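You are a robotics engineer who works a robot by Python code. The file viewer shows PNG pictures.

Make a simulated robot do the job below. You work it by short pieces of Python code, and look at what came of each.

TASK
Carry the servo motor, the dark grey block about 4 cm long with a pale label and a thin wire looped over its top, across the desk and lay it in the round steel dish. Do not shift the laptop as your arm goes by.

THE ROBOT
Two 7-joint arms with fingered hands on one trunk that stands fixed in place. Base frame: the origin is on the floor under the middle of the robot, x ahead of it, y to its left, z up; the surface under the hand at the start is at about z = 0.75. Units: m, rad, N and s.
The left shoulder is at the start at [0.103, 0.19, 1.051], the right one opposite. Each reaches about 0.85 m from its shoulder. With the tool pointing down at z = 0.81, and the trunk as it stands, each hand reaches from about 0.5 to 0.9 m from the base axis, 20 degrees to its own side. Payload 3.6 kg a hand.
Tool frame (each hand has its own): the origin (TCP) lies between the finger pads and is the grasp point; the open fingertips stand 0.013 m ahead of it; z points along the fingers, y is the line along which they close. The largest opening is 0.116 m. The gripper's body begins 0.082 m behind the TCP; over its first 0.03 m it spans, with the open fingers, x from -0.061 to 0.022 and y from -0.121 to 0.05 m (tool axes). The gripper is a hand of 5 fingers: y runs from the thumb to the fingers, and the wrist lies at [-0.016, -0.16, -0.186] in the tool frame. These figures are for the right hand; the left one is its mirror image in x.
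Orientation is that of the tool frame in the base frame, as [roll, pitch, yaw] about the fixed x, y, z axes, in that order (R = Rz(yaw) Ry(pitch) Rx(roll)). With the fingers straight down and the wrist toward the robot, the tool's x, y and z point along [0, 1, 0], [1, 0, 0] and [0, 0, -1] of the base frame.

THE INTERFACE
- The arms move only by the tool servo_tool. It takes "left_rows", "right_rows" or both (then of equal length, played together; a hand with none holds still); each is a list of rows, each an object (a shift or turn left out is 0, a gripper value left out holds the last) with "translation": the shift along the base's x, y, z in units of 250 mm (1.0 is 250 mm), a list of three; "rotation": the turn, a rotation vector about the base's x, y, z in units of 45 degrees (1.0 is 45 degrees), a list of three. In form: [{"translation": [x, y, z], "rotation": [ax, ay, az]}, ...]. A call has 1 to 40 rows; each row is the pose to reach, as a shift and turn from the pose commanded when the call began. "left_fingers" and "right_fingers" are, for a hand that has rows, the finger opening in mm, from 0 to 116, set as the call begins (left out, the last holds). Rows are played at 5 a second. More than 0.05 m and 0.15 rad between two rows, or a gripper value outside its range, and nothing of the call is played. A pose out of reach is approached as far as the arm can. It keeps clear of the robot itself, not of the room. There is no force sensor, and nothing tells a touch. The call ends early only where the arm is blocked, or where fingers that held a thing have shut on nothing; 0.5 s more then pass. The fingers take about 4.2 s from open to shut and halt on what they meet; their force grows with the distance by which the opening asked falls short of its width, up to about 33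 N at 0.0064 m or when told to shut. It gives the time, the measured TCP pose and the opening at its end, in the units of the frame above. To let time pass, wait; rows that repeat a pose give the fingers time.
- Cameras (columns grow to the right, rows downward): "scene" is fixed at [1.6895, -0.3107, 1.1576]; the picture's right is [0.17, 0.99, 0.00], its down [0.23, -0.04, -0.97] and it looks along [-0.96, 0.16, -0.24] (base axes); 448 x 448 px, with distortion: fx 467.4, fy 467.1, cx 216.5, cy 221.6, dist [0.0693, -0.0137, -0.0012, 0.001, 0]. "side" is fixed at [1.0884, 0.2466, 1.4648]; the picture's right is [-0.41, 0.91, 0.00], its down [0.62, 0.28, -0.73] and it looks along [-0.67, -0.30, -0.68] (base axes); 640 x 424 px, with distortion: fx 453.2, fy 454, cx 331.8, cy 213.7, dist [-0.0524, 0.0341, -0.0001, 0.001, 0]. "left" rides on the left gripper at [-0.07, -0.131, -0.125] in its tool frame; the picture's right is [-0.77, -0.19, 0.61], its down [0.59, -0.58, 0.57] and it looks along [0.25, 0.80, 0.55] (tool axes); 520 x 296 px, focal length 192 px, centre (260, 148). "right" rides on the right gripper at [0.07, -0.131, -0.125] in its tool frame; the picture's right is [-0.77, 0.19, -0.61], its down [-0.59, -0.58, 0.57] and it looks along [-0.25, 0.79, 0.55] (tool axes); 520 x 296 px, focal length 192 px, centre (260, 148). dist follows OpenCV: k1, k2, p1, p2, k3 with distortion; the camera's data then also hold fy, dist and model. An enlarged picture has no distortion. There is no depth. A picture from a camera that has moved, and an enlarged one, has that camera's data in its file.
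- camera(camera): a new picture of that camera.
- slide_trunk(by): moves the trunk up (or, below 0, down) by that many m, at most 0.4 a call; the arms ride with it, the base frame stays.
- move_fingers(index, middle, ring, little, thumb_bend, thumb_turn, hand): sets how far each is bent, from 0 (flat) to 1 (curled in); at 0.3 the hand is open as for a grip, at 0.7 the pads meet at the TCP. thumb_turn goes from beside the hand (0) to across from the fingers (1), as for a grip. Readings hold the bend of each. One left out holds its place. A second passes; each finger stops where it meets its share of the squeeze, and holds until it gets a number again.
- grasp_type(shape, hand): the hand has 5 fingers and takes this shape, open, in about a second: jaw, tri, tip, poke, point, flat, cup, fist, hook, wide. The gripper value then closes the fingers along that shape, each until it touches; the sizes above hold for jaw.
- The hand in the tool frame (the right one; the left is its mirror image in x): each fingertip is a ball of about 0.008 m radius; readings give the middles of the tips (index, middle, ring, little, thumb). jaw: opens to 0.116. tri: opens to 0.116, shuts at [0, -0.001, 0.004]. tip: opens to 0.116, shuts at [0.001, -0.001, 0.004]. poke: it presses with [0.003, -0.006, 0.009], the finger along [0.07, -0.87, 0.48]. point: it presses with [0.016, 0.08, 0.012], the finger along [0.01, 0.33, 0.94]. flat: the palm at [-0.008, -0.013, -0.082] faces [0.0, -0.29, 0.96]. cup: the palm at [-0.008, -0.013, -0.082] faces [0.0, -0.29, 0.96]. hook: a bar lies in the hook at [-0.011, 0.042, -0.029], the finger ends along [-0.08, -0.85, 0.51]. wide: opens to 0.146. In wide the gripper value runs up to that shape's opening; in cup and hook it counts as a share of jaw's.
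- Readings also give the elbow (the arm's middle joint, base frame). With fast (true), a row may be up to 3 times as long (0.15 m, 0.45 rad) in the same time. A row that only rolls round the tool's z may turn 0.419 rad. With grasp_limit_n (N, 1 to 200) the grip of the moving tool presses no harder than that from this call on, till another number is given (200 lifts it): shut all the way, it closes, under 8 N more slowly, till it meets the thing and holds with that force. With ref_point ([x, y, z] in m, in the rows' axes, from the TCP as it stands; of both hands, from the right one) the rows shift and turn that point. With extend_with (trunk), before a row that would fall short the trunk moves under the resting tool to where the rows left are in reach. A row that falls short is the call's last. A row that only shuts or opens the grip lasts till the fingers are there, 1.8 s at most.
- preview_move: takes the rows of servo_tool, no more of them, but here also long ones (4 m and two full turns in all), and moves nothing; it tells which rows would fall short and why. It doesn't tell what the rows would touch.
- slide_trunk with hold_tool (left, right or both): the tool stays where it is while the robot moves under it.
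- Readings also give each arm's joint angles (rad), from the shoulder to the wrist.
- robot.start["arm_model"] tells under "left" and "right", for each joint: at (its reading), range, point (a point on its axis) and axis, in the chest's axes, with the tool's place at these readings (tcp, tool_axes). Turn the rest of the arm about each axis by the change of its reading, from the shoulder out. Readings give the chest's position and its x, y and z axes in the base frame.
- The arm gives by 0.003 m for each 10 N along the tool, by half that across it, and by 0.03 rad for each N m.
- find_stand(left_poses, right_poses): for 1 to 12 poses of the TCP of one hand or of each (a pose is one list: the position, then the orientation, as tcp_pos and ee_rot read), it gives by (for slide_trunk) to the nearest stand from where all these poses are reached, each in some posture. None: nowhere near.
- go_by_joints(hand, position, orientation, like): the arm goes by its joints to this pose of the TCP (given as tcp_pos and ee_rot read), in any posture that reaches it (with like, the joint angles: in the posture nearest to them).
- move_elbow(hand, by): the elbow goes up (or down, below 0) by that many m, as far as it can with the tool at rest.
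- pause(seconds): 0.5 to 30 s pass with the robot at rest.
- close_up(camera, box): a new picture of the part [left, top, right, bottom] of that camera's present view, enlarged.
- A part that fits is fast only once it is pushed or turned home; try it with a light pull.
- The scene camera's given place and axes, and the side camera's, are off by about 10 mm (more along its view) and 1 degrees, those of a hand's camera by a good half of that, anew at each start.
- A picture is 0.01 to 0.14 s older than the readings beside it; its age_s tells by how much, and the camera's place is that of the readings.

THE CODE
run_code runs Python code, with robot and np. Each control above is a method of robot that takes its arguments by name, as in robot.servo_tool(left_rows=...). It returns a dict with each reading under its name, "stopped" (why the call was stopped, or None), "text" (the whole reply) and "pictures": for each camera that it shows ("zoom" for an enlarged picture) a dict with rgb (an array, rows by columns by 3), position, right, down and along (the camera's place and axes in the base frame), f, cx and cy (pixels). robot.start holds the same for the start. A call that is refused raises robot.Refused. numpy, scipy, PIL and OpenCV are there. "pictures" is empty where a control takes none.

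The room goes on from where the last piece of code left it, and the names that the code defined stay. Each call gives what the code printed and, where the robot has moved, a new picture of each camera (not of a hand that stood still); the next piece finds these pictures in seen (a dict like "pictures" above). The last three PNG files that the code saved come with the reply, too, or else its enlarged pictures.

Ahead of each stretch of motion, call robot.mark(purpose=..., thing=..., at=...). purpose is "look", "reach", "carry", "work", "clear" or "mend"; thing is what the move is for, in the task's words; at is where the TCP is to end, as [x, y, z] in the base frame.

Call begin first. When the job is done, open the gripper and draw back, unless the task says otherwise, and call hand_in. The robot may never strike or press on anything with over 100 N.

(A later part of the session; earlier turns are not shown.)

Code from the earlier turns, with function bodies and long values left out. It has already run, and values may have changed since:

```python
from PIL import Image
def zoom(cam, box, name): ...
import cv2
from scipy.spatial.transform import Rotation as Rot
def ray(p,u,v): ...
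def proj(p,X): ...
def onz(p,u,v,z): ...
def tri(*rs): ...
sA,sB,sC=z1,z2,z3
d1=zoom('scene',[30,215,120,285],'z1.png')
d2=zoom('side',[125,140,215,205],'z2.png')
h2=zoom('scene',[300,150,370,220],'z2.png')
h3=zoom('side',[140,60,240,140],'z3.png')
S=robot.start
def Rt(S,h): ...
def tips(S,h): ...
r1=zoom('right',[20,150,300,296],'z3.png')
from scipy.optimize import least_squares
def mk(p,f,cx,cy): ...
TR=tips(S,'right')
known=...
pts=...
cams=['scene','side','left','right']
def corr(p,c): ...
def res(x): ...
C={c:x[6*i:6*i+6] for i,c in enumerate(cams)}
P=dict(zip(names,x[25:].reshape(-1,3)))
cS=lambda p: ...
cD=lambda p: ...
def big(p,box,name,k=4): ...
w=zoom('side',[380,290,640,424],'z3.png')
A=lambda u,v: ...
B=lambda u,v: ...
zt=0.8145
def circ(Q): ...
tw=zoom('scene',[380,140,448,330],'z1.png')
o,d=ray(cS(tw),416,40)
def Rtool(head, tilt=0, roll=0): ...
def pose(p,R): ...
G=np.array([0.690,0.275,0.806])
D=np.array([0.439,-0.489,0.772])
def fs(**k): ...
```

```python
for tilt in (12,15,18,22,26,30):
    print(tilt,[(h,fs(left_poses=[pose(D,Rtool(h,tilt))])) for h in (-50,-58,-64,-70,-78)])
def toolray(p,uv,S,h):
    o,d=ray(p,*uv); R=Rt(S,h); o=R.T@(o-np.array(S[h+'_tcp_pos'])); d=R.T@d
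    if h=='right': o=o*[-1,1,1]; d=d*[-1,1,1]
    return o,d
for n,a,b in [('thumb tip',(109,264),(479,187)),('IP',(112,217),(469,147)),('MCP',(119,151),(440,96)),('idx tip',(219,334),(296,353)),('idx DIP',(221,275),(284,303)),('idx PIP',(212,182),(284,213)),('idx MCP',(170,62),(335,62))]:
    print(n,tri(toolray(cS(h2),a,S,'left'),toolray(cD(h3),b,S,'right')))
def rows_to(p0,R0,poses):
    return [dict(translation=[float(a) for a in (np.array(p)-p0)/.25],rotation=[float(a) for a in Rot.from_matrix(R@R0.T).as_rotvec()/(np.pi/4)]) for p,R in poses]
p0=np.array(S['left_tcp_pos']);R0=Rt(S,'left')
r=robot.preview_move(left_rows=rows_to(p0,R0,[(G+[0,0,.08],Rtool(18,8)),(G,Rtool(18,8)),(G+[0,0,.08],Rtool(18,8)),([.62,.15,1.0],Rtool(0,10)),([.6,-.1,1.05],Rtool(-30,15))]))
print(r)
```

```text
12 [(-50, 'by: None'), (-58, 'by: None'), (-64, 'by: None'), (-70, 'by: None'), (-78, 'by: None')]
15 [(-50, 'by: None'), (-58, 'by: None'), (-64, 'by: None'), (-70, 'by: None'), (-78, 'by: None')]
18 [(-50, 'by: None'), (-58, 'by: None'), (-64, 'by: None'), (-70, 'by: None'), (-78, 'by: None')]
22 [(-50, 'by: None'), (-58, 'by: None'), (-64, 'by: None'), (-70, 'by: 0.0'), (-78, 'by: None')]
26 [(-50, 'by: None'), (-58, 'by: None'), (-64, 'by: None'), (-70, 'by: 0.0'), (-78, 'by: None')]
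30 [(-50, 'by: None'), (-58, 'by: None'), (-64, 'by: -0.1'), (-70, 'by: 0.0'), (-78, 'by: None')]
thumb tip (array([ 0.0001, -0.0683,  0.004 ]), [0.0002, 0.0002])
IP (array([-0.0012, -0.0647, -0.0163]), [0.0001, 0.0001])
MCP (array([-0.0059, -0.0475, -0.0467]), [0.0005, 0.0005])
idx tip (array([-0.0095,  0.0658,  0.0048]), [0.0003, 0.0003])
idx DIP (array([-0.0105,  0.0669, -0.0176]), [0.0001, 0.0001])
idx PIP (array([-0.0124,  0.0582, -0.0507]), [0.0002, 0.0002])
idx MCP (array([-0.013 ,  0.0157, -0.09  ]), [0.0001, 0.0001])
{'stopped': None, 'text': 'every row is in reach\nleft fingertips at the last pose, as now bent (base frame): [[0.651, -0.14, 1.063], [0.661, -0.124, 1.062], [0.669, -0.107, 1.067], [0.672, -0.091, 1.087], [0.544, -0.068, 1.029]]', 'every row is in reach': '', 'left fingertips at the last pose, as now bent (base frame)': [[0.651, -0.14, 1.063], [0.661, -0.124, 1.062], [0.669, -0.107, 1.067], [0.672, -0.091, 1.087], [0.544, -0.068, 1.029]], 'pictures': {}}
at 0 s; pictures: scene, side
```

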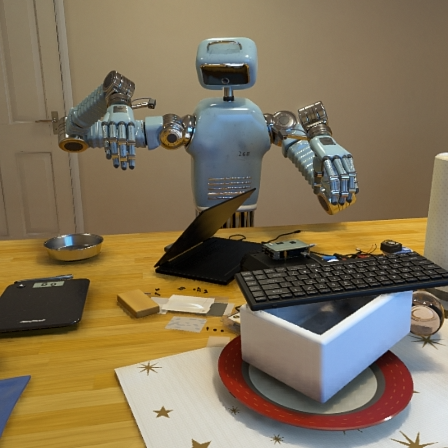

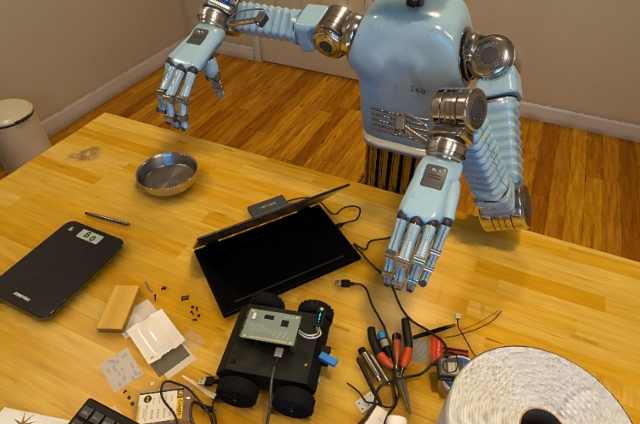

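```python
AM=S['arm_model']
def fk(h,q,chest):
    m=AM[h]; R=np.eye(3); t=np.zeros(3); ptsl=[]
    for i in range(7):
        p=np.array(m['point'][i]); a=np.array(m['axis'][i]); a=a/np.linalg.norm(a)
        ptsl.append(R@p+t)
        Ri=Rot.from_rotvec(a*(q[i]-m['at'][i])).as_matrix()
        t=R@(p-Ri@p)+t; R=R@Ri
    cp,cR=chest
    return cp+cR@(R@np.array(m['tcp'])+t), cR@R@np.array(m['tool_axes']).T, np.array([cp+cR@p for p in ptsl])
def chest_of(S): return np.array(S['chest position']),np.array(S['chest axes']).T
ch0=chest_of(S)
print(fk('left',S['left_joint angles'],ch0)); print(fk('right',S['right_joint angles'],ch0))
def ik(h,p,R,chest,q0,w=1e-3):
    rg=np.array(AM[h]['range']); q0=np.clip(q0,rg[:,0]+1e-4,rg[:,1]-1e-4)
    def f(q):
        a,b,_=fk(h,q,chest)
        return np.r_[a-p,0.25*Rot.from_matrix(b@R.T).as_rotvec(),w*(q-q0)]
    s=least_squares(f,q0,bounds=(rg[:,0],rg[:,1]),max_nfev=60)
    return s.x,np.linalg.norm(s.fun[:6])
rng=np.random.default_rng(0)
def ikbest(h,p,R,chest,n=5):
    rg=np.array(AM[h]['range']); out=[ik(h,p,R,chest,np.array(S[h+'_joint angles']),1e-4)]
    for i in range(n): out.append(ik(h,p,R,chest,rng.uniform(rg[:,0],rg[:,1]),1e-4))
    return sorted(out,key=lambda a:a[1])
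import time;t=time.time()
for h,tl in [(-70,20),(-70,10),(-64,20),(-78,20),(-78,30)]:
    o=ikbest('left',D,Rtool(h,tl),ch0,3)
    print(h,tl,o[0],fk('left',o[0][0],ch0)[2][[3,5]].ravel())
for h,tl in [(18,10),(18,20),(25,20),(30,20),(30,10)]:
    o=ikbest('right',G,Rtool(h,tl),ch0,3)
    print('R',h,tl,o[0],fk('right',o[0][0],ch0)[2][[3,5]].ravel())
print(time.time()-t)
```

```text
(array([0.5769, 0.1567, 0.9158]), array([[-0.0012,  1.    ,  0.0011],
       [ 1.    ,  0.0012,  0.0024],
       [ 0.0024,  0.0011, -1.    ]]), array([[0.0848, 0.1246, 1.0471],
       [0.102 , 0.1903, 1.0508],
       [0.162 , 0.2238, 0.9873],
       [0.3245, 0.2939, 0.856 ],
       [0.3732, 0.2574, 0.931 ],
       [0.4166, 0.1723, 1.1019],
       [0.4575, 0.1724, 1.0652]]))
(array([ 0.4443, -0.3332,  0.9985]), array([[ 0.0013,  0.9999, -0.0002],
       [ 1.    , -0.0014, -0.0008],
       [-0.0008, -0.0002, -0.9999]]), array([[ 0.0848, -0.1246,  1.0472],
       [ 0.0822, -0.1926,  1.0479],
       [ 0.0761, -0.2858,  1.042 ],
       [ 0.0855, -0.5059,  1.0446],
       [ 0.1594, -0.4712,  1.0963],
       [ 0.2842, -0.3491,  1.1849],
       [ 0.325 , -0.3491,  1.1481]]))
-70 20 (array([ 1.5674, -0.2916, -1.401 ,  0.8773,  0.3626, -0.331 ,  0.9836]), np.float64(4.667988731444496e-07)) [ 0.3337 -0.0036  0.9547  0.3811 -0.2822  0.8923]
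-70 10 (array([ 1.6398, -0.3736, -1.2805,  0.7284,  0.8715, -0.4698,  0.45  ]), np.float64(1.6415152882962994e-06)) [ 0.3196 -0.0277  0.9731  0.3893 -0.3049  0.9276]
-64 20 (array([ 1.5525, -0.3142, -1.3975,  0.9144,  0.1869, -0.4718,  1.1726]), np.float64(2.3126025917637775e-06)) [ 0.3281 -0.0077  0.9506  0.3598 -0.2894  0.8923]
-78 20 (array([ 1.736 , -0.2844, -1.647 ,  0.7734,  0.6198, -0.0586,  1.0238]), np.float64(7.215000051294542e-07)) [ 0.3396 -0.0132  0.9903  0.4104 -0.2762  0.8923]
-78 30 (array([ 1.4189, -0.2778, -1.317 ,  0.802 ,  0.4333, -0.0232,  0.6606]), np.float64(3.051196797665962e-07)) [ 0.3271  0.0109  0.9211  0.4067 -0.2589  0.8533]
R 18 10 (array([ 1.3647, -0.2507, -0.5358,  0.8479, -0.1604, -1.0017,  0.789 ]), np.float64(2.7141804964100467e-06)) [ 0.3414 -0.0283  0.924   0.5143  0.2008  0.9617]
R 18 20 (array([ 2.0347, -0.0593, -2.1096,  0.9826,  0.623 , -0.7853,  2.0856]), np.float64(2.2985359848105107e-07)) [ 0.3773 -0.0235  1.0805  0.4913  0.1934  0.9263]
R 25 20 (array([ 1.5308,  0.0728, -1.2652,  1.0505,  0.1113, -0.8544,  1.3612]), np.float64(8.744889846533162e-06)) [ 0.392  -0.095   0.9643  0.5028  0.1698  0.9263]
R 30 20 (array([ 1.6797,  0.1457, -1.5297,  1.0755,  0.2321, -0.7212,  1.5628]), np.float64(1.8553675041281111e-06)) [ 0.4057 -0.1028  1.007   0.5127  0.1539  0.9263]
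R 30 10 (array([ 1.553 ,  0.0487, -1.1109,  0.9419,  0.4341, -0.8133,  0.9458]), np.float64(9.28222098445875e-06)) [ 0.3921 -0.0864  0.9736  0.5336  0.1659  0.9617]
3.4784908294677734
at 0 s; pictures: none, as the robot has not moved
```

```python
pr=np.array(S['right_tcp_pos']);Rr=Rt(S,'right')
def pv(**k):
    try: return robot.preview_move(**k)['text']
    except Exception as e: return repr(e)
for h,tl in [(-70,20),(-70,10),(-60,15)]:
    L=[(G+[0,0,.08],Rtool(18,8)),([.62,.15,1.0],Rtool(0,10)),([.62,-.1,1.05],Rtool(-30,15)),([.52,-.38,1.0],Rtool(-55,15)),(D+[0,0,.1],Rtool(h,tl)),(D,Rtool(h,tl))]
    print(h,tl,pv(left_rows=rows_to(p0,R0,L)))
    print('  both',pv(left_rows=rows_to(p0,R0,L),right_rows=rows_to(pr,Rr,[([.3,-.68,1.03],Rtool(-40,0))]*6)))
L=[([.6,-.1,1.05],Rtool(10,10)),(G+[0,0,.15],Rtool(22,10)),(G,Rtool(22,10))]
print(pv(right_rows=rows_to(pr,Rr,L)))
print(pv(right_rows=rows_to(pr,Rr,L),left_rows=rows_to(p0,R0,[([.45,.55,1.0],Rtool(30,0))]*3)))
```

```text
-70 20 left hand would fall short: row 5, 6 (row 5: the arm would meet the robot's body; short by 0.061 m and 0.087 rad; another posture of the arm reaches the last pose; with extend_with the robot looks for a place from which the rows are in reach)
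left fingertips at the last pose, as now bent (base frame): [[0.452, -0.552, 0.79], [0.47, -0.545, 0.79], [0.486, -0.538, 0.795], [0.499, -0.526, 0.814], [0.417, -0.431, 0.746]]
  both every row is in reach
left fingertips at the last pose, as now bent (base frame): [[0.452, -0.552, 0.79], [0.47, -0.545, 0.79], [0.486, -0.538, 0.795], [0.499, -0.526, 0.814], [0.417, -0.431, 0.746]]
right fingertips at the last pose, as now bent (base frame): [[0.356, -0.716, 1.026], [0.344, -0.73, 1.026], [0.332, -0.744, 1.031], [0.322, -0.756, 1.051], [0.249, -0.637, 1.027]]
-70 10 left hand would fall short: row 5, 6 (row 5: the arm would meet the other arm; short by 0.105 m and 0.157 rad; no clear posture reaches the last pose from here; with extend_with the robot looks for a place from which the rows are in reach)
left fingertips at the last pose, as now bent (base frame): [[0.452, -0.554, 0.779], [0.47, -0.547, 0.779], [0.487, -0.54, 0.784], [0.501, -0.532, 0.803], [0.416, -0.427, 0.757]]
  both left hand would fall short: row 5, 6 (row 5: the arm would meet the robot's body; short by 0.023 m and 0.035 rad; no clear posture reaches the last pose from here; with extend_with the robot looks for a place from which the rows are in reach)
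left fingertips at the last pose, as now bent (base frame): [[0.452, -0.554, 0.779], [0.47, -0.547, 0.779], [0.487, -0.54, 0.784], [0.501, -0.532, 0.803], [0.416, -0.427, 0.757]]
right fingertips at the last pose, as now bent (base frame): [[0.356, -0.716, 1.026], [0.344, -0.73, 1.026], [0.332, -0.744, 1.031], [0.322, -0.756, 1.051], [0.249, -0.637, 1.027]]
-60 15 left hand would fall short: row 5, 6 (row 5: the arm would meet the other arm; short by 0.111 m and 0.052 rad; no clear posture reaches the last pose from here; it does with the tool turned by [-0.227, -0.122, 0.0] rad about the base axes; with extend_with the robot looks for a place from which the rows are in reach)
left fingertips at the last pose, as now bent (base frame): [[0.463, -0.55, 0.785], [0.48, -0.54, 0.784], [0.495, -0.53, 0.789], [0.506, -0.518, 0.809], [0.407, -0.434, 0.751]]
  both left hand would fall short: row 5, 6 (row 5: the arm would meet the robot's body; short by 0.023 m and 0.017 rad; no clear posture reaches the last pose from here; it does with the tool turned by [-0.227, -0.122, 0.0] rad about the base axes; with extend_with the robot looks for a place from which the rows are in reach)
left fingertips at the last pose, as now bent (base frame): [[0.463, -0.55, 0.785], [0.48, -0.54, 0.784], [0.495, -0.53, 0.789], [0.506, -0.518, 0.809], [0.407, -0.434, 0.751]]
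right fingertips at the last pose, as now bent (base frame): [[0.356, -0.716, 1.026], [0.344, -0.73, 1.026], [0.332, -0.744, 1.031], [0.322, -0.756, 1.051], [0.249, -0.637, 1.027]]
right hand would fall short: row 2, 3 (row 2: the arm would meet the other arm; short by 0.166 m and 0.105 rad; the last pose is in reach with the trunk moved by -0.15 m; with extend_with the robot looks for a place from which the rows are in reach)
right fingertips at the last pose, as now bent (base frame): [[0.748, 0.308, 0.813], [0.755, 0.29, 0.813], [0.761, 0.273, 0.818], [0.763, 0.257, 0.838], [0.629, 0.25, 0.791]]
every row is in reach
left fingertips at the last pose, as now bent (base frame): [[0.511, 0.575, 0.995], [0.502, 0.592, 0.995], [0.493, 0.607, 1.0], [0.485, 0.621, 1.02], [0.391, 0.517, 0.996]]
right fingertips at the last pose, as now bent (base frame): [[0.748, 0.308, 0.813], [0.755, 0.29, 0.813], [0.761, 0.273, 0.818], [0.763, 0.257, 0.838], [0.629, 0.25, 0.791]]
at 0 s; pictures: scene, side
```

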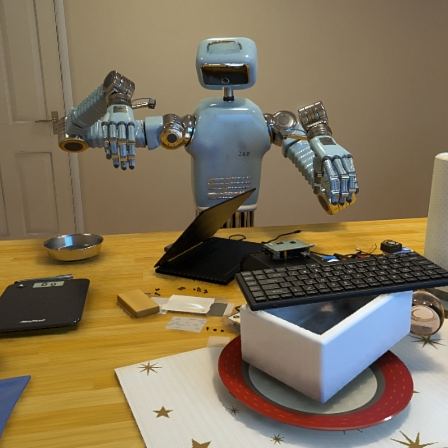

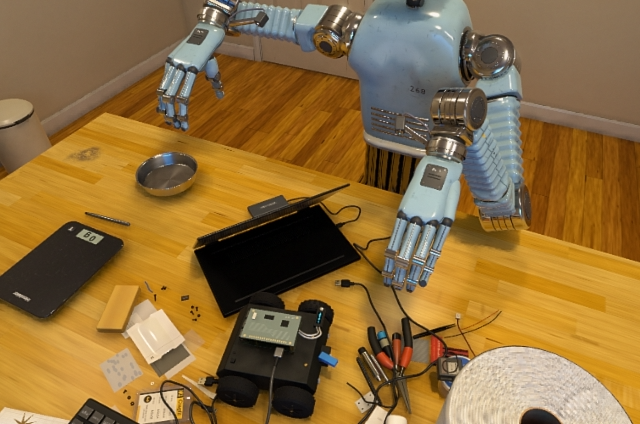

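```python
Lpark=(np.array([.47,.48,.95]),Rtool(0,0))
G=np.array([0.691,0.2755,0.810])
for h,tl,ro in [(18,0,0),(18,3,0),(18,5,0),(20,2,0),(18,0,8),(18,2,8),(20,2,8),(20,0,12)]:
    R=Rtool(h,tl,ro)
    L=[([.56,-.15,1.04],Rtool(8,0)),([.64,.1,1.02],Rtool(15,tl,ro/2)),(G+[-.01,-.01,.08],R),(G,R)]
    tx=pv(right_rows=rows_to(pr,Rr,L),left_rows=rows_to(p0,R0,[Lpark]*4))
    q,e=ik('right',G,R,ch0,np.array([1.7,0,-1.6,.9,.2,-.8,1.5]),1e-4)
    print(h,tl,ro,tx.split('\n')[0],q,round(e,4),fk('right',q,ch0)[2][[3,5]].ravel())
print('hinge near',onz(cD(sC),470,156,0.765),'base near',onz(cD(sC),554,266,0.76),'hinge far',onz(cD(sC),204,254,0.762))
print('horn',tri(ray(cS(sA),*A(397,316)),ray(cD(sB),*B(160,553))),tri(ray(cS(sA),*A(542,289)),ray(cD(sB),*B(360,568))))
sd=S['pictures']['side']
print('desk edge',onz(cD(sd),105,113,.75),onz(cD(sd),350,181,.75),onz(cD(sd),635,261,.75))
```

```text
18 0 0 every row is in reach [ 1.7883 -0.1142 -1.2822  0.5715  0.8042 -0.9044  0.9933] 0.0 [ 0.373  -0.0212  1.0263  0.5438  0.2106  0.9963]
18 3 0 every row is in reach [ 1.7677 -0.0685 -1.3236  0.6869  0.72   -0.9092  1.1099] 0.0 [ 0.3804 -0.0348  1.0227  0.5347  0.2076  0.9877]
18 5 0 every row is in reach [ 1.7629 -0.0446 -1.3621  0.7465  0.6762 -0.907   1.1864] 0.0 [ 0.384  -0.0416  1.022   0.5289  0.2058  0.9817]
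20 2 0 every row is in reach [ 1.7692 -0.0607 -1.3156  0.6777  0.7653 -0.8867  1.0443] 0.0 [ 0.3817 -0.0367  1.024   0.5401  0.2033  0.9906]
18 0 8 every row is in reach [ 1.7382 -0.0151 -1.2646  0.7134  0.813  -0.8533  1.0815] 0.0 [ 0.3886 -0.0515  1.0199  0.5518  0.1861  0.9923]
18 2 8 every row is in reach [ 1.7349  0.011  -1.309   0.7747  0.7698 -0.8412  1.1625] 0.0 [ 0.392  -0.0589  1.0196  0.5458  0.1841  0.9866]
20 2 8 every row is in reach [ 1.7317  0.0248 -1.3103  0.7827  0.7956 -0.8149  1.1201] 0.0 [ 0.3938 -0.0629  1.0197  0.5491  0.1791  0.9866]
20 0 12 every row is in reach [ 1.7142  0.0356 -1.2624  0.7648  0.8594 -0.791   1.0684] 0.0 [ 0.3952 -0.0675  1.0166  0.5593  0.1694  0.9889]
hinge near [ 0.3758 -0.0967  0.765 ] base near [0.4857 0.0475 0.76  ] hinge far [ 0.6177 -0.2794  0.762 ]
horn (array([0.7104, 0.2664, 0.8066]), [0.0007, 0.0007]) (array([0.7047, 0.283 , 0.8064]), [0.0003, 0.0003])
desk edge [ 0.2543 -0.8911  0.75  ] [ 0.2512 -0.0724  0.75  ] [0.2483 0.5857 0.75  ]
at 0 s; pictures: scene, side
```

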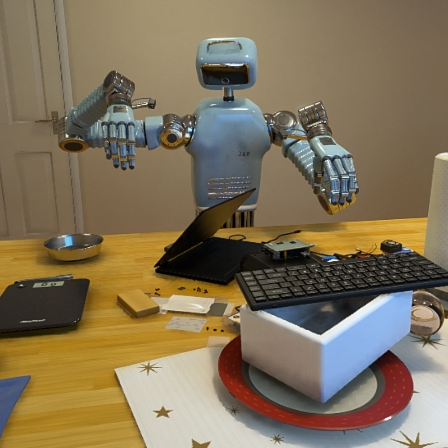

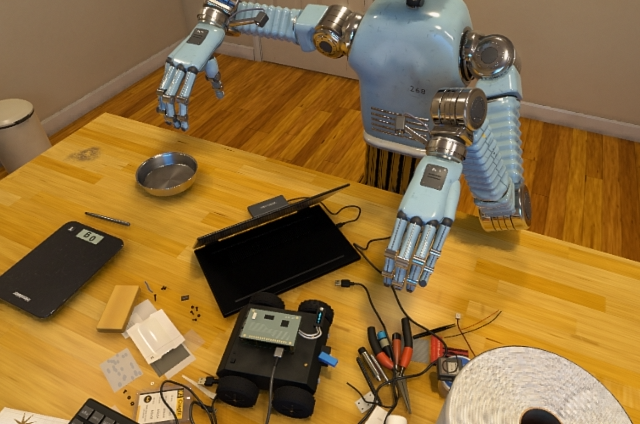

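```python
from scipy.interpolate import CubicSpline, PchipInterpolator
def path(way,step=0.032,nmax=40,ease=True,n=None):
    W=np.array(way,float); s=np.r_[0,np.cumsum(np.linalg.norm(np.diff(W[:,:3],axis=0),axis=1)+1e-6)]
    f=PchipInterpolator(s,W) if len(W)>2 else (lambda u:W[0]+np.outer(u/s[-1],W[1]-W[0]))
    if n is None: n=min(nmax,max(3,int(np.ceil(s[-1]/step*1.3))))
    t=np.arange(1,n+1)/n; u=0.4*t+0.6*(3*t**2-2*t**3)
    return [(w[:3],Rtool(*w[3:])) for w in f(u*s[-1])]
la,lb=P['laptopA'],P['laptopB'];ha,hb=np.array([.3758,-.0967,.765]),np.array([.6177,-.2794,.762])
LAP=np.array([(1-v)*((1-u)*ha+u*hb)+v*((1-u)*la+u*lb) for u in np.linspace(0,1,25) for v in np.linspace(0,1,12)])
def segd(a,b,Q=LAP):
    t=np.clip((Q-a)@(b-a)/((b-a)@(b-a)),0,1); return np.linalg.norm(Q-a-np.outer(t,b-a),axis=1).min()
def clear(q,chest):
    p,R,J=fk('right',q,chest)
    e2=J[4]+(J[4]-J[5])/np.linalg.norm(J[4]-J[5])*.092
    return round(min(segd(J[1],J[3]),segd(e2,J[5]),segd(J[3],J[4])),3),round(segd(J[6],p),3)
way=[[*pr,0,0,0],[.55,-.19,1.025,6,1,1],[.625,0,1.025,12,2,2],[.675,.19,.985,17,2,3],[.689,.268,.90,18.5,2,3],[*G,18.5,2,3]]
q=np.array(S['right_joint angles'])
for p,R in path(way,0.06):
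    q,e=ik('right',p,R,ch0,q)
    oo=[a for a,b in ikbest('right',p,R,ch0,10) if b<1e-3]
    wv=min([(clear(a,ch0)[0],list(fk('right',a,ch0)[2][3].round(2))) for a in oo]) if oo else None
    print(p,round(e,4),fk('right',q,ch0)[2][3],clear(q,ch0),wv and (wv[0],np.array(wv[1])))
```

```text
[ 0.4598 -0.3165  1.0023] 0.0 [ 0.0976 -0.5049  1.0687] (np.float64(0.415), np.float64(0.25)) (np.float64(0.304), array([ 0.36, -0.05,  1.2 ]))
[ 0.4792 -0.2941  1.0088] 0.0 [ 0.1127 -0.4992  1.1053] (np.float64(0.415), np.float64(0.231)) (np.float64(0.313), array([ 0.34, -0.03,  1.21]))
[ 0.5017 -0.2655  1.0159] 0.0 [ 0.1301 -0.4841  1.1523] (np.float64(0.415), np.float64(0.208)) (np.float64(0.198), array([ 0.38, -0.02,  1.1 ]))
[ 0.5256 -0.2313  1.0221] 0.0 [ 0.152  -0.4582  1.1986] (np.float64(0.394), np.float64(0.18)) (np.float64(0.177), array([ 0.37, -0.01,  1.07]))
[ 0.5491 -0.1917  1.025 ] 0.0 [ 0.1783 -0.425   1.2344] (np.float64(0.369), np.float64(0.148)) (np.float64(0.152), array([0.36, 0.01, 1.04]))
[ 0.5711 -0.1465  1.025 ] 0.0 [ 0.207 -0.387  1.259] (np.float64(0.343), np.float64(0.121)) (np.float64(0.343), array([ 0.19, -0.36,  1.29]))
[ 0.5919 -0.0962  1.025 ] 0.0 [ 0.2394 -0.3509  1.2665] (np.float64(0.319), np.float64(0.11)) (np.float64(0.244), array([ 0.39, -0.3 ,  0.97]))
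[ 0.611  -0.0429  1.025 ] 0.0186 [ 0.2892 -0.3638  1.2009] (np.float64(0.304), np.float64(0.119)) (np.float64(0.087), array([ 0.35, -0.01,  0.95]))
[0.6285 0.0111 1.0248] 0.0595 [ 0.2912 -0.365   1.1963] (np.float64(0.293), np.float64(0.128)) (np.float64(0.093), array([ 0.34, -0.01,  0.95]))
[0.645  0.0675 1.0192] 0.1037 [ 0.2936 -0.3667  1.19  ] (np.float64(0.28), np.float64(0.136)) (np.float64(0.098), array([ 0.34, -0.  ,  0.95]))
[0.6596 0.123  1.0075] 0.1494 [ 0.296  -0.3688  1.1828] (np.float64(0.265), np.float64(0.138)) (np.float64(0.169), array([ 0.42, -0.17,  1.02]))
[0.6712 0.1723 0.9921] 0.1919 [ 0.2981 -0.3707  1.1758] (np.float64(0.252), np.float64(0.135)) (np.float64(0.129), array([ 0.41, -0.11,  1.01]))
[0.6796 0.2142 0.9708] 0.23 [ 0.3001 -0.3729  1.1681] (np.float64(0.239), np.float64(0.126)) (np.float64(0.149), array([ 0.41, -0.1 ,  1.04]))
[0.686  0.2513 0.9347] 0.2674 [ 0.3009 -0.374   1.1644] (np.float64(0.224), np.float64(0.11)) (np.float64(0.109), array([0.34, 0.01, 0.98]))
[0.6891 0.2684 0.8979] 0.2898 [ 0.3011 -0.3745  1.163 ] (np.float64(0.213), np.float64(0.093)) (np.float64(0.084), array([ 0.37, -0.03,  1.  ]))
[0.6903 0.2728 0.8642] 0.3024 [ 0.3013 -0.375   1.1617] (np.float64(0.203), np.float64(0.076)) (np.float64(0.123), array([ 0.39, -0.05,  1.04]))
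[0.6909 0.275  0.8338] 0.3133 [ 0.3014 -0.3754  1.1606] (np.float64(0.196), np.float64(0.06)) (np.float64(0.078), array([ 0.38, -0.04,  1.  ]))
[0.691  0.2755 0.81  ] 0.3215 [ 0.3014 -0.3758  1.1597] (np.float64(0.191), np.float64(0.049)) (np.float64(0.057), array([ 0.36, -0.03,  0.97]))
at 0 s; pictures: none, as the robot has not moved
```

```python
way=[[*pr,0,0,0],[.55,-.19,1.02,6,1,1],[.625,0,1.02,12,2,2],[.672,.18,.99,17,2,3],[.686,.255,.94,18.5,2,3]]
PR=path(way,n=24)
PL=path([[*p0,0,0,0],[.53,.32,.945,0,0,0],[*Lpark[0],0,0,0]],n=15); PL=PL+[PL[-1]]*(len(PR)-len(PL))
rr=rows_to(pr,Rr,PR); lr=rows_to(p0,R0,PL)
print(max(np.linalg.norm(np.diff([p for p,_ in PR],axis=0),axis=1)))
tx=pv(right_rows=rr,left_rows=lr);print(tx)
if tx.startswith('every row'):
    robot.mark(purpose='reach',thing='servo motor',at=[float(a) for a in G])
    r=robot.grasp_type(shape='tri',hand='right');print(r['right_fingertips'],r['right_bend'])
    r=robot.servo_tool(right_rows=rr,left_rows=lr,right_fingers=66);print(r['text'])
    print(clear(r['right_joint angles'],chest_of(r)))
```

```text
0.036261635438218504
every row is in reach
left fingertips at the last pose, as now bent (base frame): [[0.535, 0.471, 0.945], [0.535, 0.49, 0.945], [0.535, 0.508, 0.95], [0.535, 0.524, 0.97], [0.402, 0.48, 0.946]]
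right fingertips at the last pose, as now bent (base frame): [[0.746, 0.285, 0.939], [0.752, 0.267, 0.938], [0.757, 0.249, 0.942], [0.762, 0.233, 0.961], [0.622, 0.234, 0.935]]
[[0.0094, 0.0664, 0.0048], [-0.0099, 0.066, 0.0051], [-0.0271, -0.0268, -0.0474], [-0.0383, -0.028, -0.0518], [0.0, -0.0671, 0.004]] [0.3, 0.3, 0.92, 0.92, 0.36, 0.98]
clock: 7.0
left_tcp_pos: [0.4699, 0.4819, 0.9514]
left_ee_rot: [3.14, -0.003, 1.571]
left_gripper_width: 0.1159
left_shape: jaw
left_bend: [0.3, 0.3, 0.3, 0.3, 0.3, 0.98]
left_fingertips: [[-0.0097, 0.0658, 0.0059], [0.0092, 0.0655, 0.0052], [0.0285, 0.0661, 0.001], [0.0442, 0.0658, -0.0207], [-0.0001, -0.0672, 0.0047]]
left_joint angles: [0.225, 1.073, 0.869, 1.948, 1.201, -1.653, 0.017]
left_elbow: [0.1264, 0.4738, 0.913]
right_tcp_pos: [0.6854, 0.2552, 0.941]
right_ee_rot: [3.107, -0.052, 1.891]
right_gripper_width: 0.0662
right_shape: tri
right_bend: [0.47, 0.47, 0.95, 0.96, 0.47, 1.0]
right_fingertips: [[0.0092, 0.0417, 0.0053], [-0.0091, 0.0409, 0.005], [-0.0256, -0.0267, -0.0509], [-0.0375, -0.0287, -0.0601], [0.0001, -0.041, 0.0053]]
right_joint angles: [1.826, 0.075, -0.955, 0.92, 0.693, -1.196, 0.929]
right_elbow: [0.4035, -0.0697, 1.062]
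left joints allow a turn about the tool's z of: [1.222, -1.222]
right joints allow a turn about the tool's z of: [0.349, -0.698]
trunk travel left (down, up): [-0.244, 0.519]
chest position: [0.0669, -0.0003, 1.0514]
chest axes: [[0.9754, -0.0001, -0.2203], [0.0, 1.0, -0.0004], [0.2203, 0.0004, 0.9754]]
(np.float64(0.157), np.float64(0.285))
at 7 s; pictures: scene, right, left, side
```

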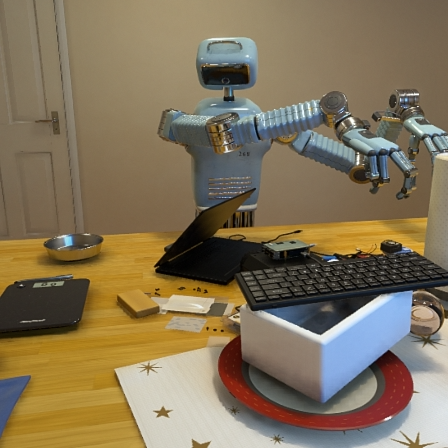

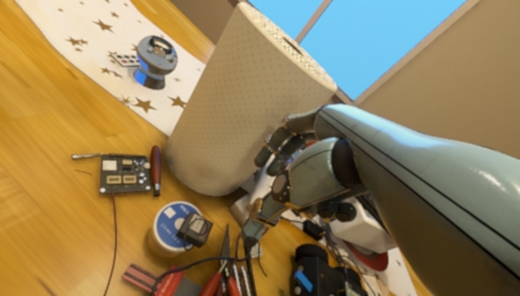

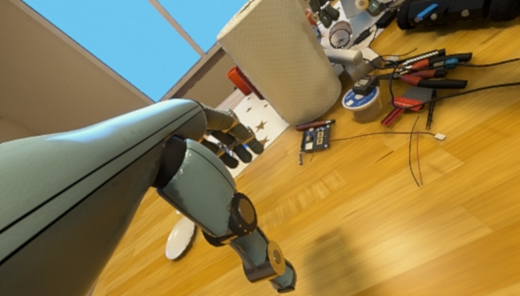

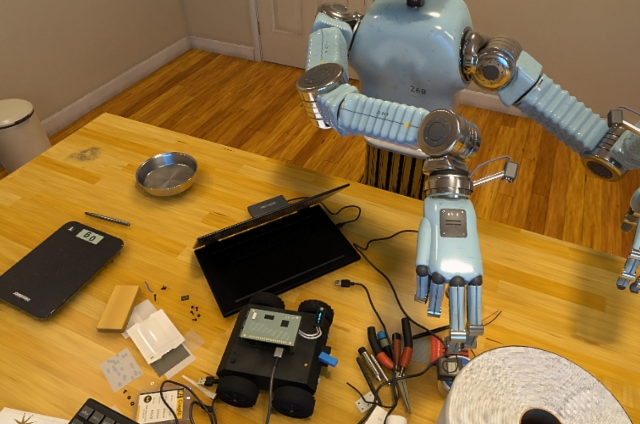

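```python
S1=r
a1=zoom('right',[140,190,260,265],'z1.png')
a2=zoom('scene',[350,160,445,260],'z2.png')
a3=zoom('side',[410,310,510,400],'z3.png')
T1=tips(S1,'right')
print(T1);print(proj(cS(a2),T1));print(proj(cD(a3),T1));print(proj(corr(a1,C['right']),T1))
cor=np.array([[0.6796,0.253,0.8138],[0.6678,0.2889,0.8138],[0.6985,0.2985,0.8138],[0.7096,0.2627,0.8138]])
print(proj(a1,cor),proj(corr(a1,C['right']),cor))
```

```text
z1.png {'position': array([0.5372, 0.2741, 1.065 ]), 'right': array([ 0.4094, -0.7067,  0.5771]), 'down': array([-0.3543, -0.7061, -0.6132]), 'along': array([ 0.8407,  0.0466, -0.5394]), 'f': 757.9, 'cx': 496.8, 'cy': -165.8, 'age_s': 0.117} (296, 520, 3)
z2.png {'position': array([ 1.6895, -0.3107,  1.1576]), 'right': array([0.1669, 0.986 , 0.    ]), 'down': array([ 0.235 , -0.0398, -0.9712]), 'along': array([-0.9576,  0.1621, -0.2384]), 'f': 2106.6, 'cx': -580.9, 'cy': 275.5, 'age_s': 0.102} (448, 448, 3)
z3.png {'position': array([1.0884, 0.2466, 1.4648]), 'right': array([-0.4144,  0.9101,  0.    ]), 'down': array([ 0.6172,  0.281 , -0.7349]), 'along': array([-0.6689, -0.3045, -0.6782]), 'f': 2080.2, 'cx': -274.1, 'cy': -442.8, 'age_s': 0.093} (422, 640, 3)
[[0.7222 0.2773 0.9376]
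 [0.7272 0.2597 0.9369]
 [0.6673 0.2195 0.9895]
 [0.669  0.2071 0.998 ]
 [0.6465 0.2428 0.9343]]
[[259.8912 155.8971]
 [232.6917 160.6145]
 [107.4253  41.0067]
 [ 87.5887  25.7494]
 [121.6718 137.3134]]
[[ 332.6422  151.761 ]
 [ 267.7302  144.7732]
 [ 213.4021 -163.1037]
 [ 175.3464 -190.9393]
 [ 272.6112  -75.1069]]
[[ 492.151  -137.2349]
 [ 540.6208 -100.3306]
 [ 751.6268   27.6234]
 [ 837.7313   48.4416]
 [ 452.6512  135.1414]]
[[282.879  187.4148]
 [182.6525 134.0356]
 [229.0544  55.9649]
 [317.1949 107.6914]] [[275.8482 192.3327]
 [171.9806 138.7416]
 [219.7759  58.1026]
 [310.8399 110.1118]]
at 7 s; pictures: z1.png, z2.png, z3.png
```

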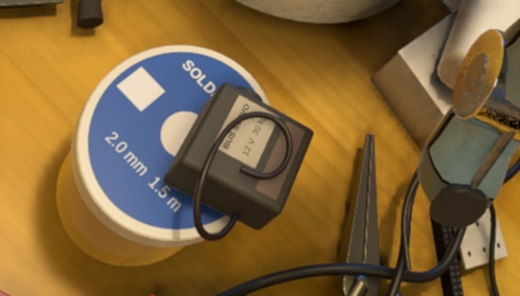

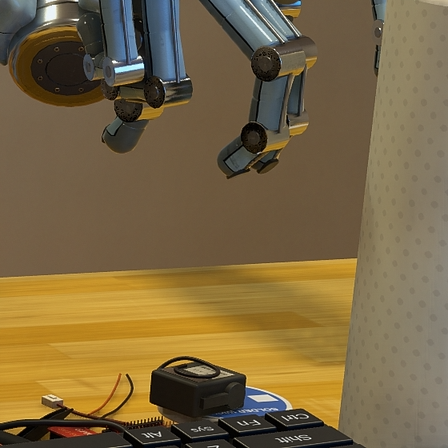

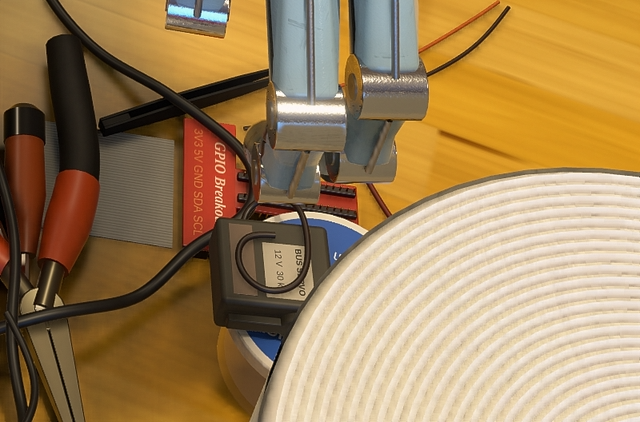

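```python
print(proj(a1,T1[4]),proj(r1,TR[4]),proj(S['pictures']['right'],TR))
a1['Rh']=Rt(S1,'right')@Rr.T
def corr(p,c):
    q=dict(p); H=p.get('Rh',np.eye(3)); R=Rot.from_rotvec(H@c[3:]).as_matrix()
    q['position']=np.array(p['position'])+H@c[:3]
    for k in('right','down','along'): q[k]=R@np.array(p[k])
    return q
known+= [('scene',a2,(120,136),T1[4]),('scene',a2,(234,160),T1[1]),('right',a1,(458,186),T1[4])]
pts['srv_nl'][0].append(('right',a1,(312,131)));pts['srv_fl'][0].append(('right',a1,(281,210)));pts['loopend'][0].append(('right',a1,(241,169)))
pts['pliertip'][0].append(('right',a1,(370,135)))
pts['srv_fr']=([('side',sB,B(530,192)),('right',a1,(178,163))],None)
pts['srv_nr']=([('scene',sA,A(648,177)),('right',a1,(225,84))],None)
names=list(pts)
X0=np.concatenate([tri(*[ray(p,*uv) for c,p,uv in pts[n][0]])[0] for n in names])
sol=least_squares(res,np.concatenate([np.zeros(24),[.75],X0]),loss='soft_l1')
x=sol.x;C={c:x[6*i:6*i+6] for i,c in enumerate(cams)}
print(C,x[24],np.sqrt(np.mean(sol.fun**2)),np.abs(sol.fun).max())
P=dict(zip(names,x[25:].reshape(-1,3)))
for n in P:
    if n[:3] in('srv','dis','lap','loo'): print(n,P[n])
cen=np.mean([P['srv_'+k] for k in('nl','nr','fl','fr')],0);print(cen)
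e=P['srv_nr']+P['srv_fr']-P['srv_nl']-P['srv_fl'];print(np.degrees(np.arctan2(e[1],e[0]))-90)
e=P['srv_nr']-P['srv_fr']+P['srv_nl']-P['srv_fl'];print(np.degrees(np.arctan2(e[1],e[0])))
a4=zoom('left',[330,60,410,125],'z1.png')
```

```text
[[456.6166 133.2726]] [[410.8346 217.3187]] [[263.0016 144.872 ]
 [273.929  153.7397]
 [286.8352 160.0166]
 [306.9525 158.6389]
 [241.2331 253.6181]]
{'scene': array([-0.0168, -0.0036, -0.008 , -0.0094, -0.0132, -0.0043]), 'side': array([-0.0009, -0.0012,  0.0081,  0.0076, -0.0054, -0.0085]), 'left': array([ 0.0135,  0.0023, -0.0047,  0.0014, -0.0012,  0.0031]), 'right': array([ 0.0144,  0.0022, -0.0016,  0.0033,  0.0132, -0.0123])} 0.7496328541237388 0.5007408051326422 2.62710549541582
lapcorner [ 0.7273 -0.1312  0.7599]
dishc [ 0.4417 -0.4859  0.7582]
laptopA [0.4528 0.0034 0.9142]
laptopB [ 0.6947 -0.1766  0.9157]
srv_nl [0.7084 0.2623 0.8139]
srv_fl [0.681  0.2529 0.8141]
loopend [0.68   0.2729 0.8163]
srv_nlb [0.7081 0.2636 0.7954]
srv_fr [0.6687 0.2884 0.8142]
srv_nr [0.6978 0.2965 0.8139]
[0.689 0.275 0.814]
18.26989124782577
17.249662097955543
z1.png {'position': array([0.3394, 0.4104, 1.0766]), 'right': array([-0.1882, -0.7667, -0.6138]), 'down': array([-0.5771,  0.5919, -0.5626]), 'along': array([ 0.7948,  0.2483, -0.5538]), 'f': 874.5, 'cx': -240.9, 'cy': 400.7, 'age_s': 0.127} (296, 520, 3)
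at 7 s; pictures: z1.png
```

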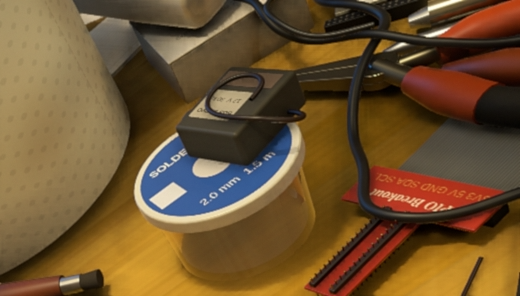

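```python
G=np.array([0.6905,0.2755,0.810])
cur=[.686,.255,.94,18.5,2,3]
def go(way,n=None,**k):
    global cur,r
    PP=path([cur]+way,n=n); rr=rows_to(np.array(cur[:3]),Rtool(*cur[3:]),PP)
    tx=pv(right_rows=rr)
    if not tx.startswith('every row'): print(tx); return
    r=robot.servo_tool(right_rows=rr,**k); cur=list(way[-1])
    print({k:r[k] for k in r if k.startswith('right') or k in('stopped','chest position','clock')})
    print('clear',clear(r['right_joint angles'],chest_of(r)))
go([[.690,.273,.89,18,2,3],[G[0],G[1],.85,18,2,3]],n=7)
q,e=ik('right',G,Rtool(18,2,3),chest_of(r),np.array(r['right_joint angles']));print(q,e,fk('right',q,chest_of(r))[2][3],clear(q,chest_of(r)))
b1=zoom('scene',[170,100,330,240],'z1.png')
b2=zoom('scene',[355,190,435,270],'z2.png')
b3=zoom('right',[170,140,330,270],'z3.png')
```

```text
{'stopped': None, 'clock': 9.3, 'right_tcp_pos': [0.6903, 0.2754, 0.8506], 'right_ee_rot': [3.108, -0.052, 1.89], 'right_gripper_width': 0.0662, 'right_shape': 'tri', 'right_bend': [0.47, 0.47, 0.95, 0.96, 0.47, 1.0], 'right_fingertips': [[0.0092, 0.0417, 0.0053], [-0.0091, 0.0409, 0.005], [-0.0256, -0.0267, -0.0509], [-0.0375, -0.0287, -0.0601], [0.0001, -0.041, 0.0053]], 'right_joint angles': [1.749, -0.023, -1.107, 0.773, 0.658, -1.009, 1.012], 'right_elbow': [0.3883, -0.05, 1.0256], "right joints allow a turn about the tool's z of": [0.175, -0.524], 'chest position': [0.067, -0.0001, 1.0511]}
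clear (np.float64(0.108), np.float64(0.259))
[ 1.6923 -0.0602 -1.1443  0.7224  0.6091 -0.9421  1.0457] 8.973298297434714e-07 [ 0.3835 -0.0435  1.0063] (np.float64(0.083), np.float64(0.25))
z1.png {'position': array([ 1.6895, -0.3107,  1.1576]), 'right': array([0.1669, 0.986 , 0.    ]), 'down': array([ 0.235 , -0.0398, -0.9712]), 'along': array([-0.9576,  0.1621, -0.2384]), 'f': 1313.0, 'cx': 130.5, 'cy': 368.0, 'age_s': 0.112} (448, 448, 3)
z2.png {'position': array([ 1.6895, -0.3107,  1.1576]), 'right': array([0.1669, 0.986 , 0.    ]), 'down': array([ 0.235 , -0.0398, -0.9712]), 'along': array([-0.9576,  0.1621, -0.2384]), 'f': 2632.7, 'cx': -769.2, 'cy': 176.7, 'age_s': 0.112} (448, 448, 3)
z3.png {'position': array([0.5417, 0.2921, 0.9755]), 'right': array([ 0.409 , -0.7073,  0.5765]), 'down': array([-0.3547, -0.7053, -0.6137]), 'along': array([ 0.8407,  0.0465, -0.5394]), 'f': 437.3, 'cx': 282.8, 'cy': 18.2, 'age_s': 0.093} (296, 520, 3)
at 9 s; pictures: scene, right, side, z1.png, z2.png, z3.png
```

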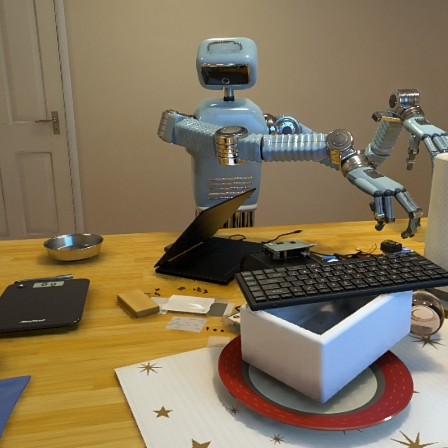

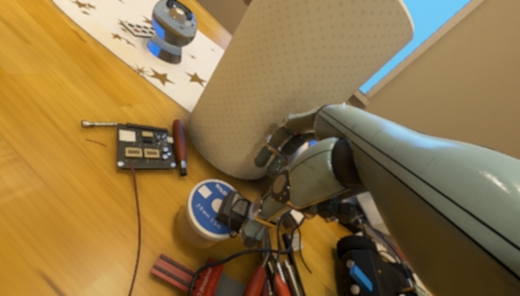

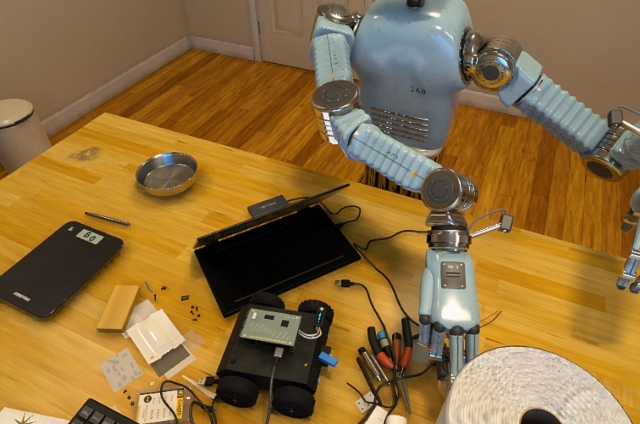

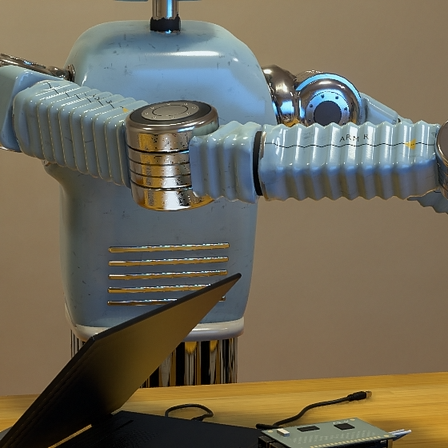

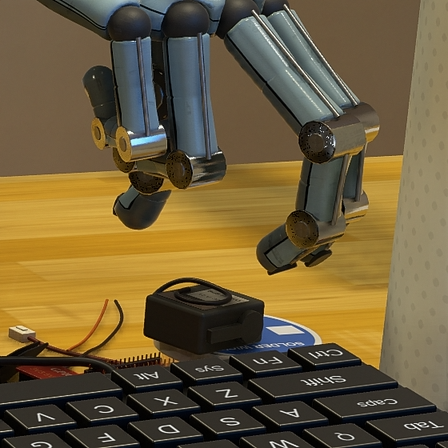

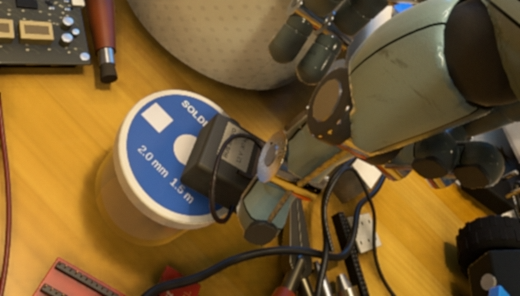

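```python
print(proj(cS(b2),tips(r,'right')))
go([[*G,18,2,3]],n=5,right_fingers=56)
b1=zoom('scene',[170,100,330,240],'z1.png')
b2=zoom('scene',[360,210,425,270],'z2.png')
b3=zoom('right',[190,130,330,240],'z3.png')
print(tips(r,'right'),proj(cS(b2),tips(r,'right')))
```

```text
[[312.027  244.8311]
 [278.9862 252.1079]
 [124.7201  98.037 ]
 [100.656   80.4729]
 [140.8236 208.9407]]
{'stopped': None, 'clock': 10.8, 'right_tcp_pos': [0.689, 0.2761, 0.8114], 'right_ee_rot': [3.108, -0.052, 1.89], 'right_gripper_width': 0.0571, 'right_shape': 'tri', 'right_bend': [0.51, 0.51, 0.95, 0.96, 0.5, 1.0], 'right_fingertips': [[0.0092, 0.035, 0.0053], [-0.0091, 0.0344, 0.0042], [-0.0243, -0.0273, -0.0504], [-0.0375, -0.0287, -0.0601], [0.001, -0.0372, 0.0051]], 'right_joint angles': [1.747, -0.035, -1.281, 0.731, 0.73, -0.906, 1.103], 'right_elbow': [0.3837, -0.0464, 1.0198], "right joints allow a turn about the tool's z of": [0.175, -0.349], 'chest position': [0.0671, -0.0001, 1.0511]}
clear (np.float64(0.096), np.float64(0.249))
z1.png {'position': array([ 1.6895, -0.3107,  1.1576]), 'right': array([0.1669, 0.986 , 0.    ]), 'down': array([ 0.235 , -0.0398, -0.9712]), 'along': array([-0.9576,  0.1621, -0.2384]), 'f': 1313.0, 'cx': 130.5, 'cy': 368.0, 'age_s': 0.101} (448, 448, 3)
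z2.png {'position': array([ 1.6895, -0.3107,  1.1576]), 'right': array([0.1669, 0.986 , 0.    ]), 'down': array([ 0.235 , -0.0398, -0.9712]), 'along': array([-0.9576,  0.1621, -0.2384]), 'f': 3313.9, 'cx': -1009.7, 'cy': 93.8, 'age_s': 0.101} (448, 448, 3)
z3.png {'position': array([0.5412, 0.2951, 0.9354]), 'right': array([ 0.4094, -0.7069,  0.5769]), 'down': array([-0.3545, -0.7058, -0.6132]), 'along': array([ 0.8407,  0.0465, -0.5397]), 'f': 516.8, 'cx': 260.0, 'cy': 48.4, 'age_s': 0.116} (296, 520, 3)
[[0.7194 0.2961 0.8078]
 [0.7246 0.2785 0.8079]
 [0.6699 0.2415 0.8595]
 [0.6726 0.228  0.8685]
 [0.6534 0.2657 0.8051]] [[322.8488 288.0941]
 [282.2736 295.6816]
 [107.8429 107.4112]
 [ 76.369   85.7008]
 [137.0165 243.0095]]
at 11 s; pictures: scene, right, side, z1.png, z2.png, z3.png
```

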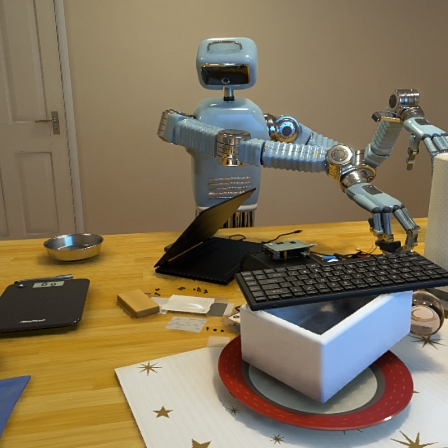

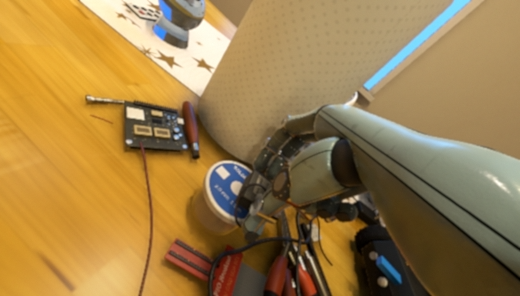

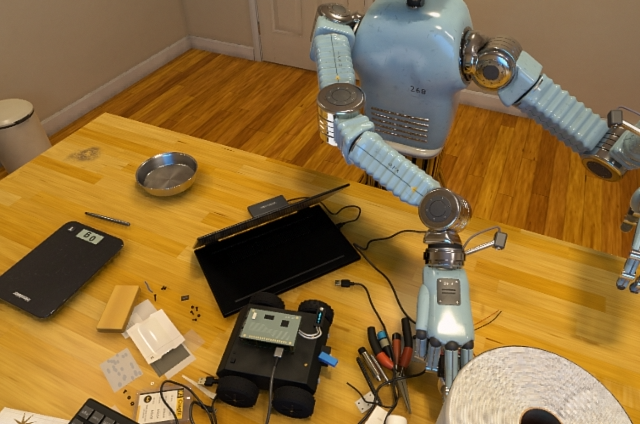

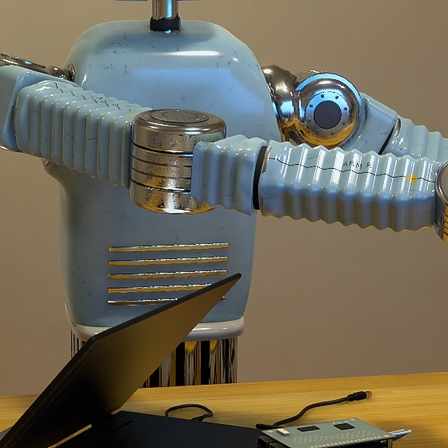

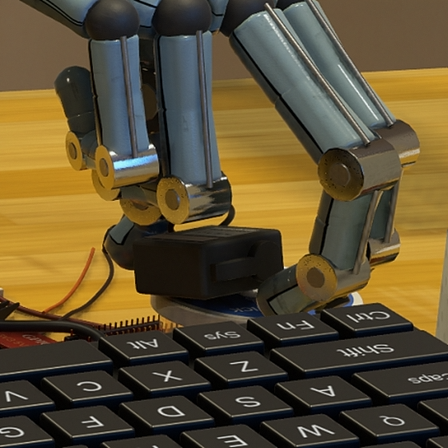

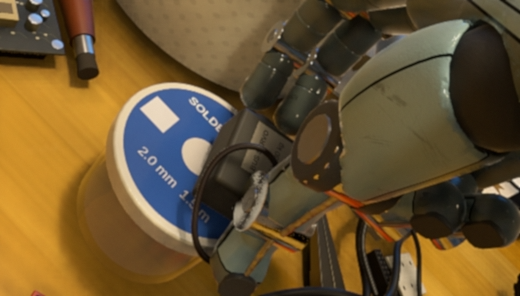

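```python
def overlay(p,Xs,name,k=2,g=0.5,lines=()):
    a=cv2.resize(p['rgb'],None,fx=k,fy=k,interpolation=cv2.INTER_CUBIC); a=((a/255.)**g*255).astype('uint8').copy()
    if len(Xs):
        U=proj(p,np.array(Xs))*k
        for u in U: cv2.circle(a,tuple(int(v) for v in u),3,(255,0,0),-1)
        for i,j in lines: cv2.line(a,tuple(int(v) for v in U[i]),tuple(int(v) for v in U[j]),(0,255,0),1)
    Image.fromarray(a).save(name)
top=np.array([P['srv_'+k] for k in('nl','nr','fr','fl')]); box=np.r_[top,top-[0,0,.02]]
LN=[(0,1),(1,2),(2,3),(3,0),(4,5),(5,6),(6,7),(7,4),(0,4),(1,5),(2,6),(3,7)]
c1=robot.close_up(camera='scene',box=[370,225,420,275])['pictures']['zoom']
c2=robot.close_up(camera='left',box=[335,62,400,112])['pictures']['zoom']
c3=robot.close_up(camera='right',box=[205,160,305,230])['pictures']['zoom'];c3['Rh']=Rt(r,'right')@Rr.T
overlay(cS(c1),box,'z1.png',lines=LN);overlay(corr(c2,C['left']),box,'z2.png',lines=LN);overlay(corr(c3,C['right']),box,'z3.png',lines=LN)
```

```text
at 11 s; pictures: z1.png, z2.png, z3.png
```

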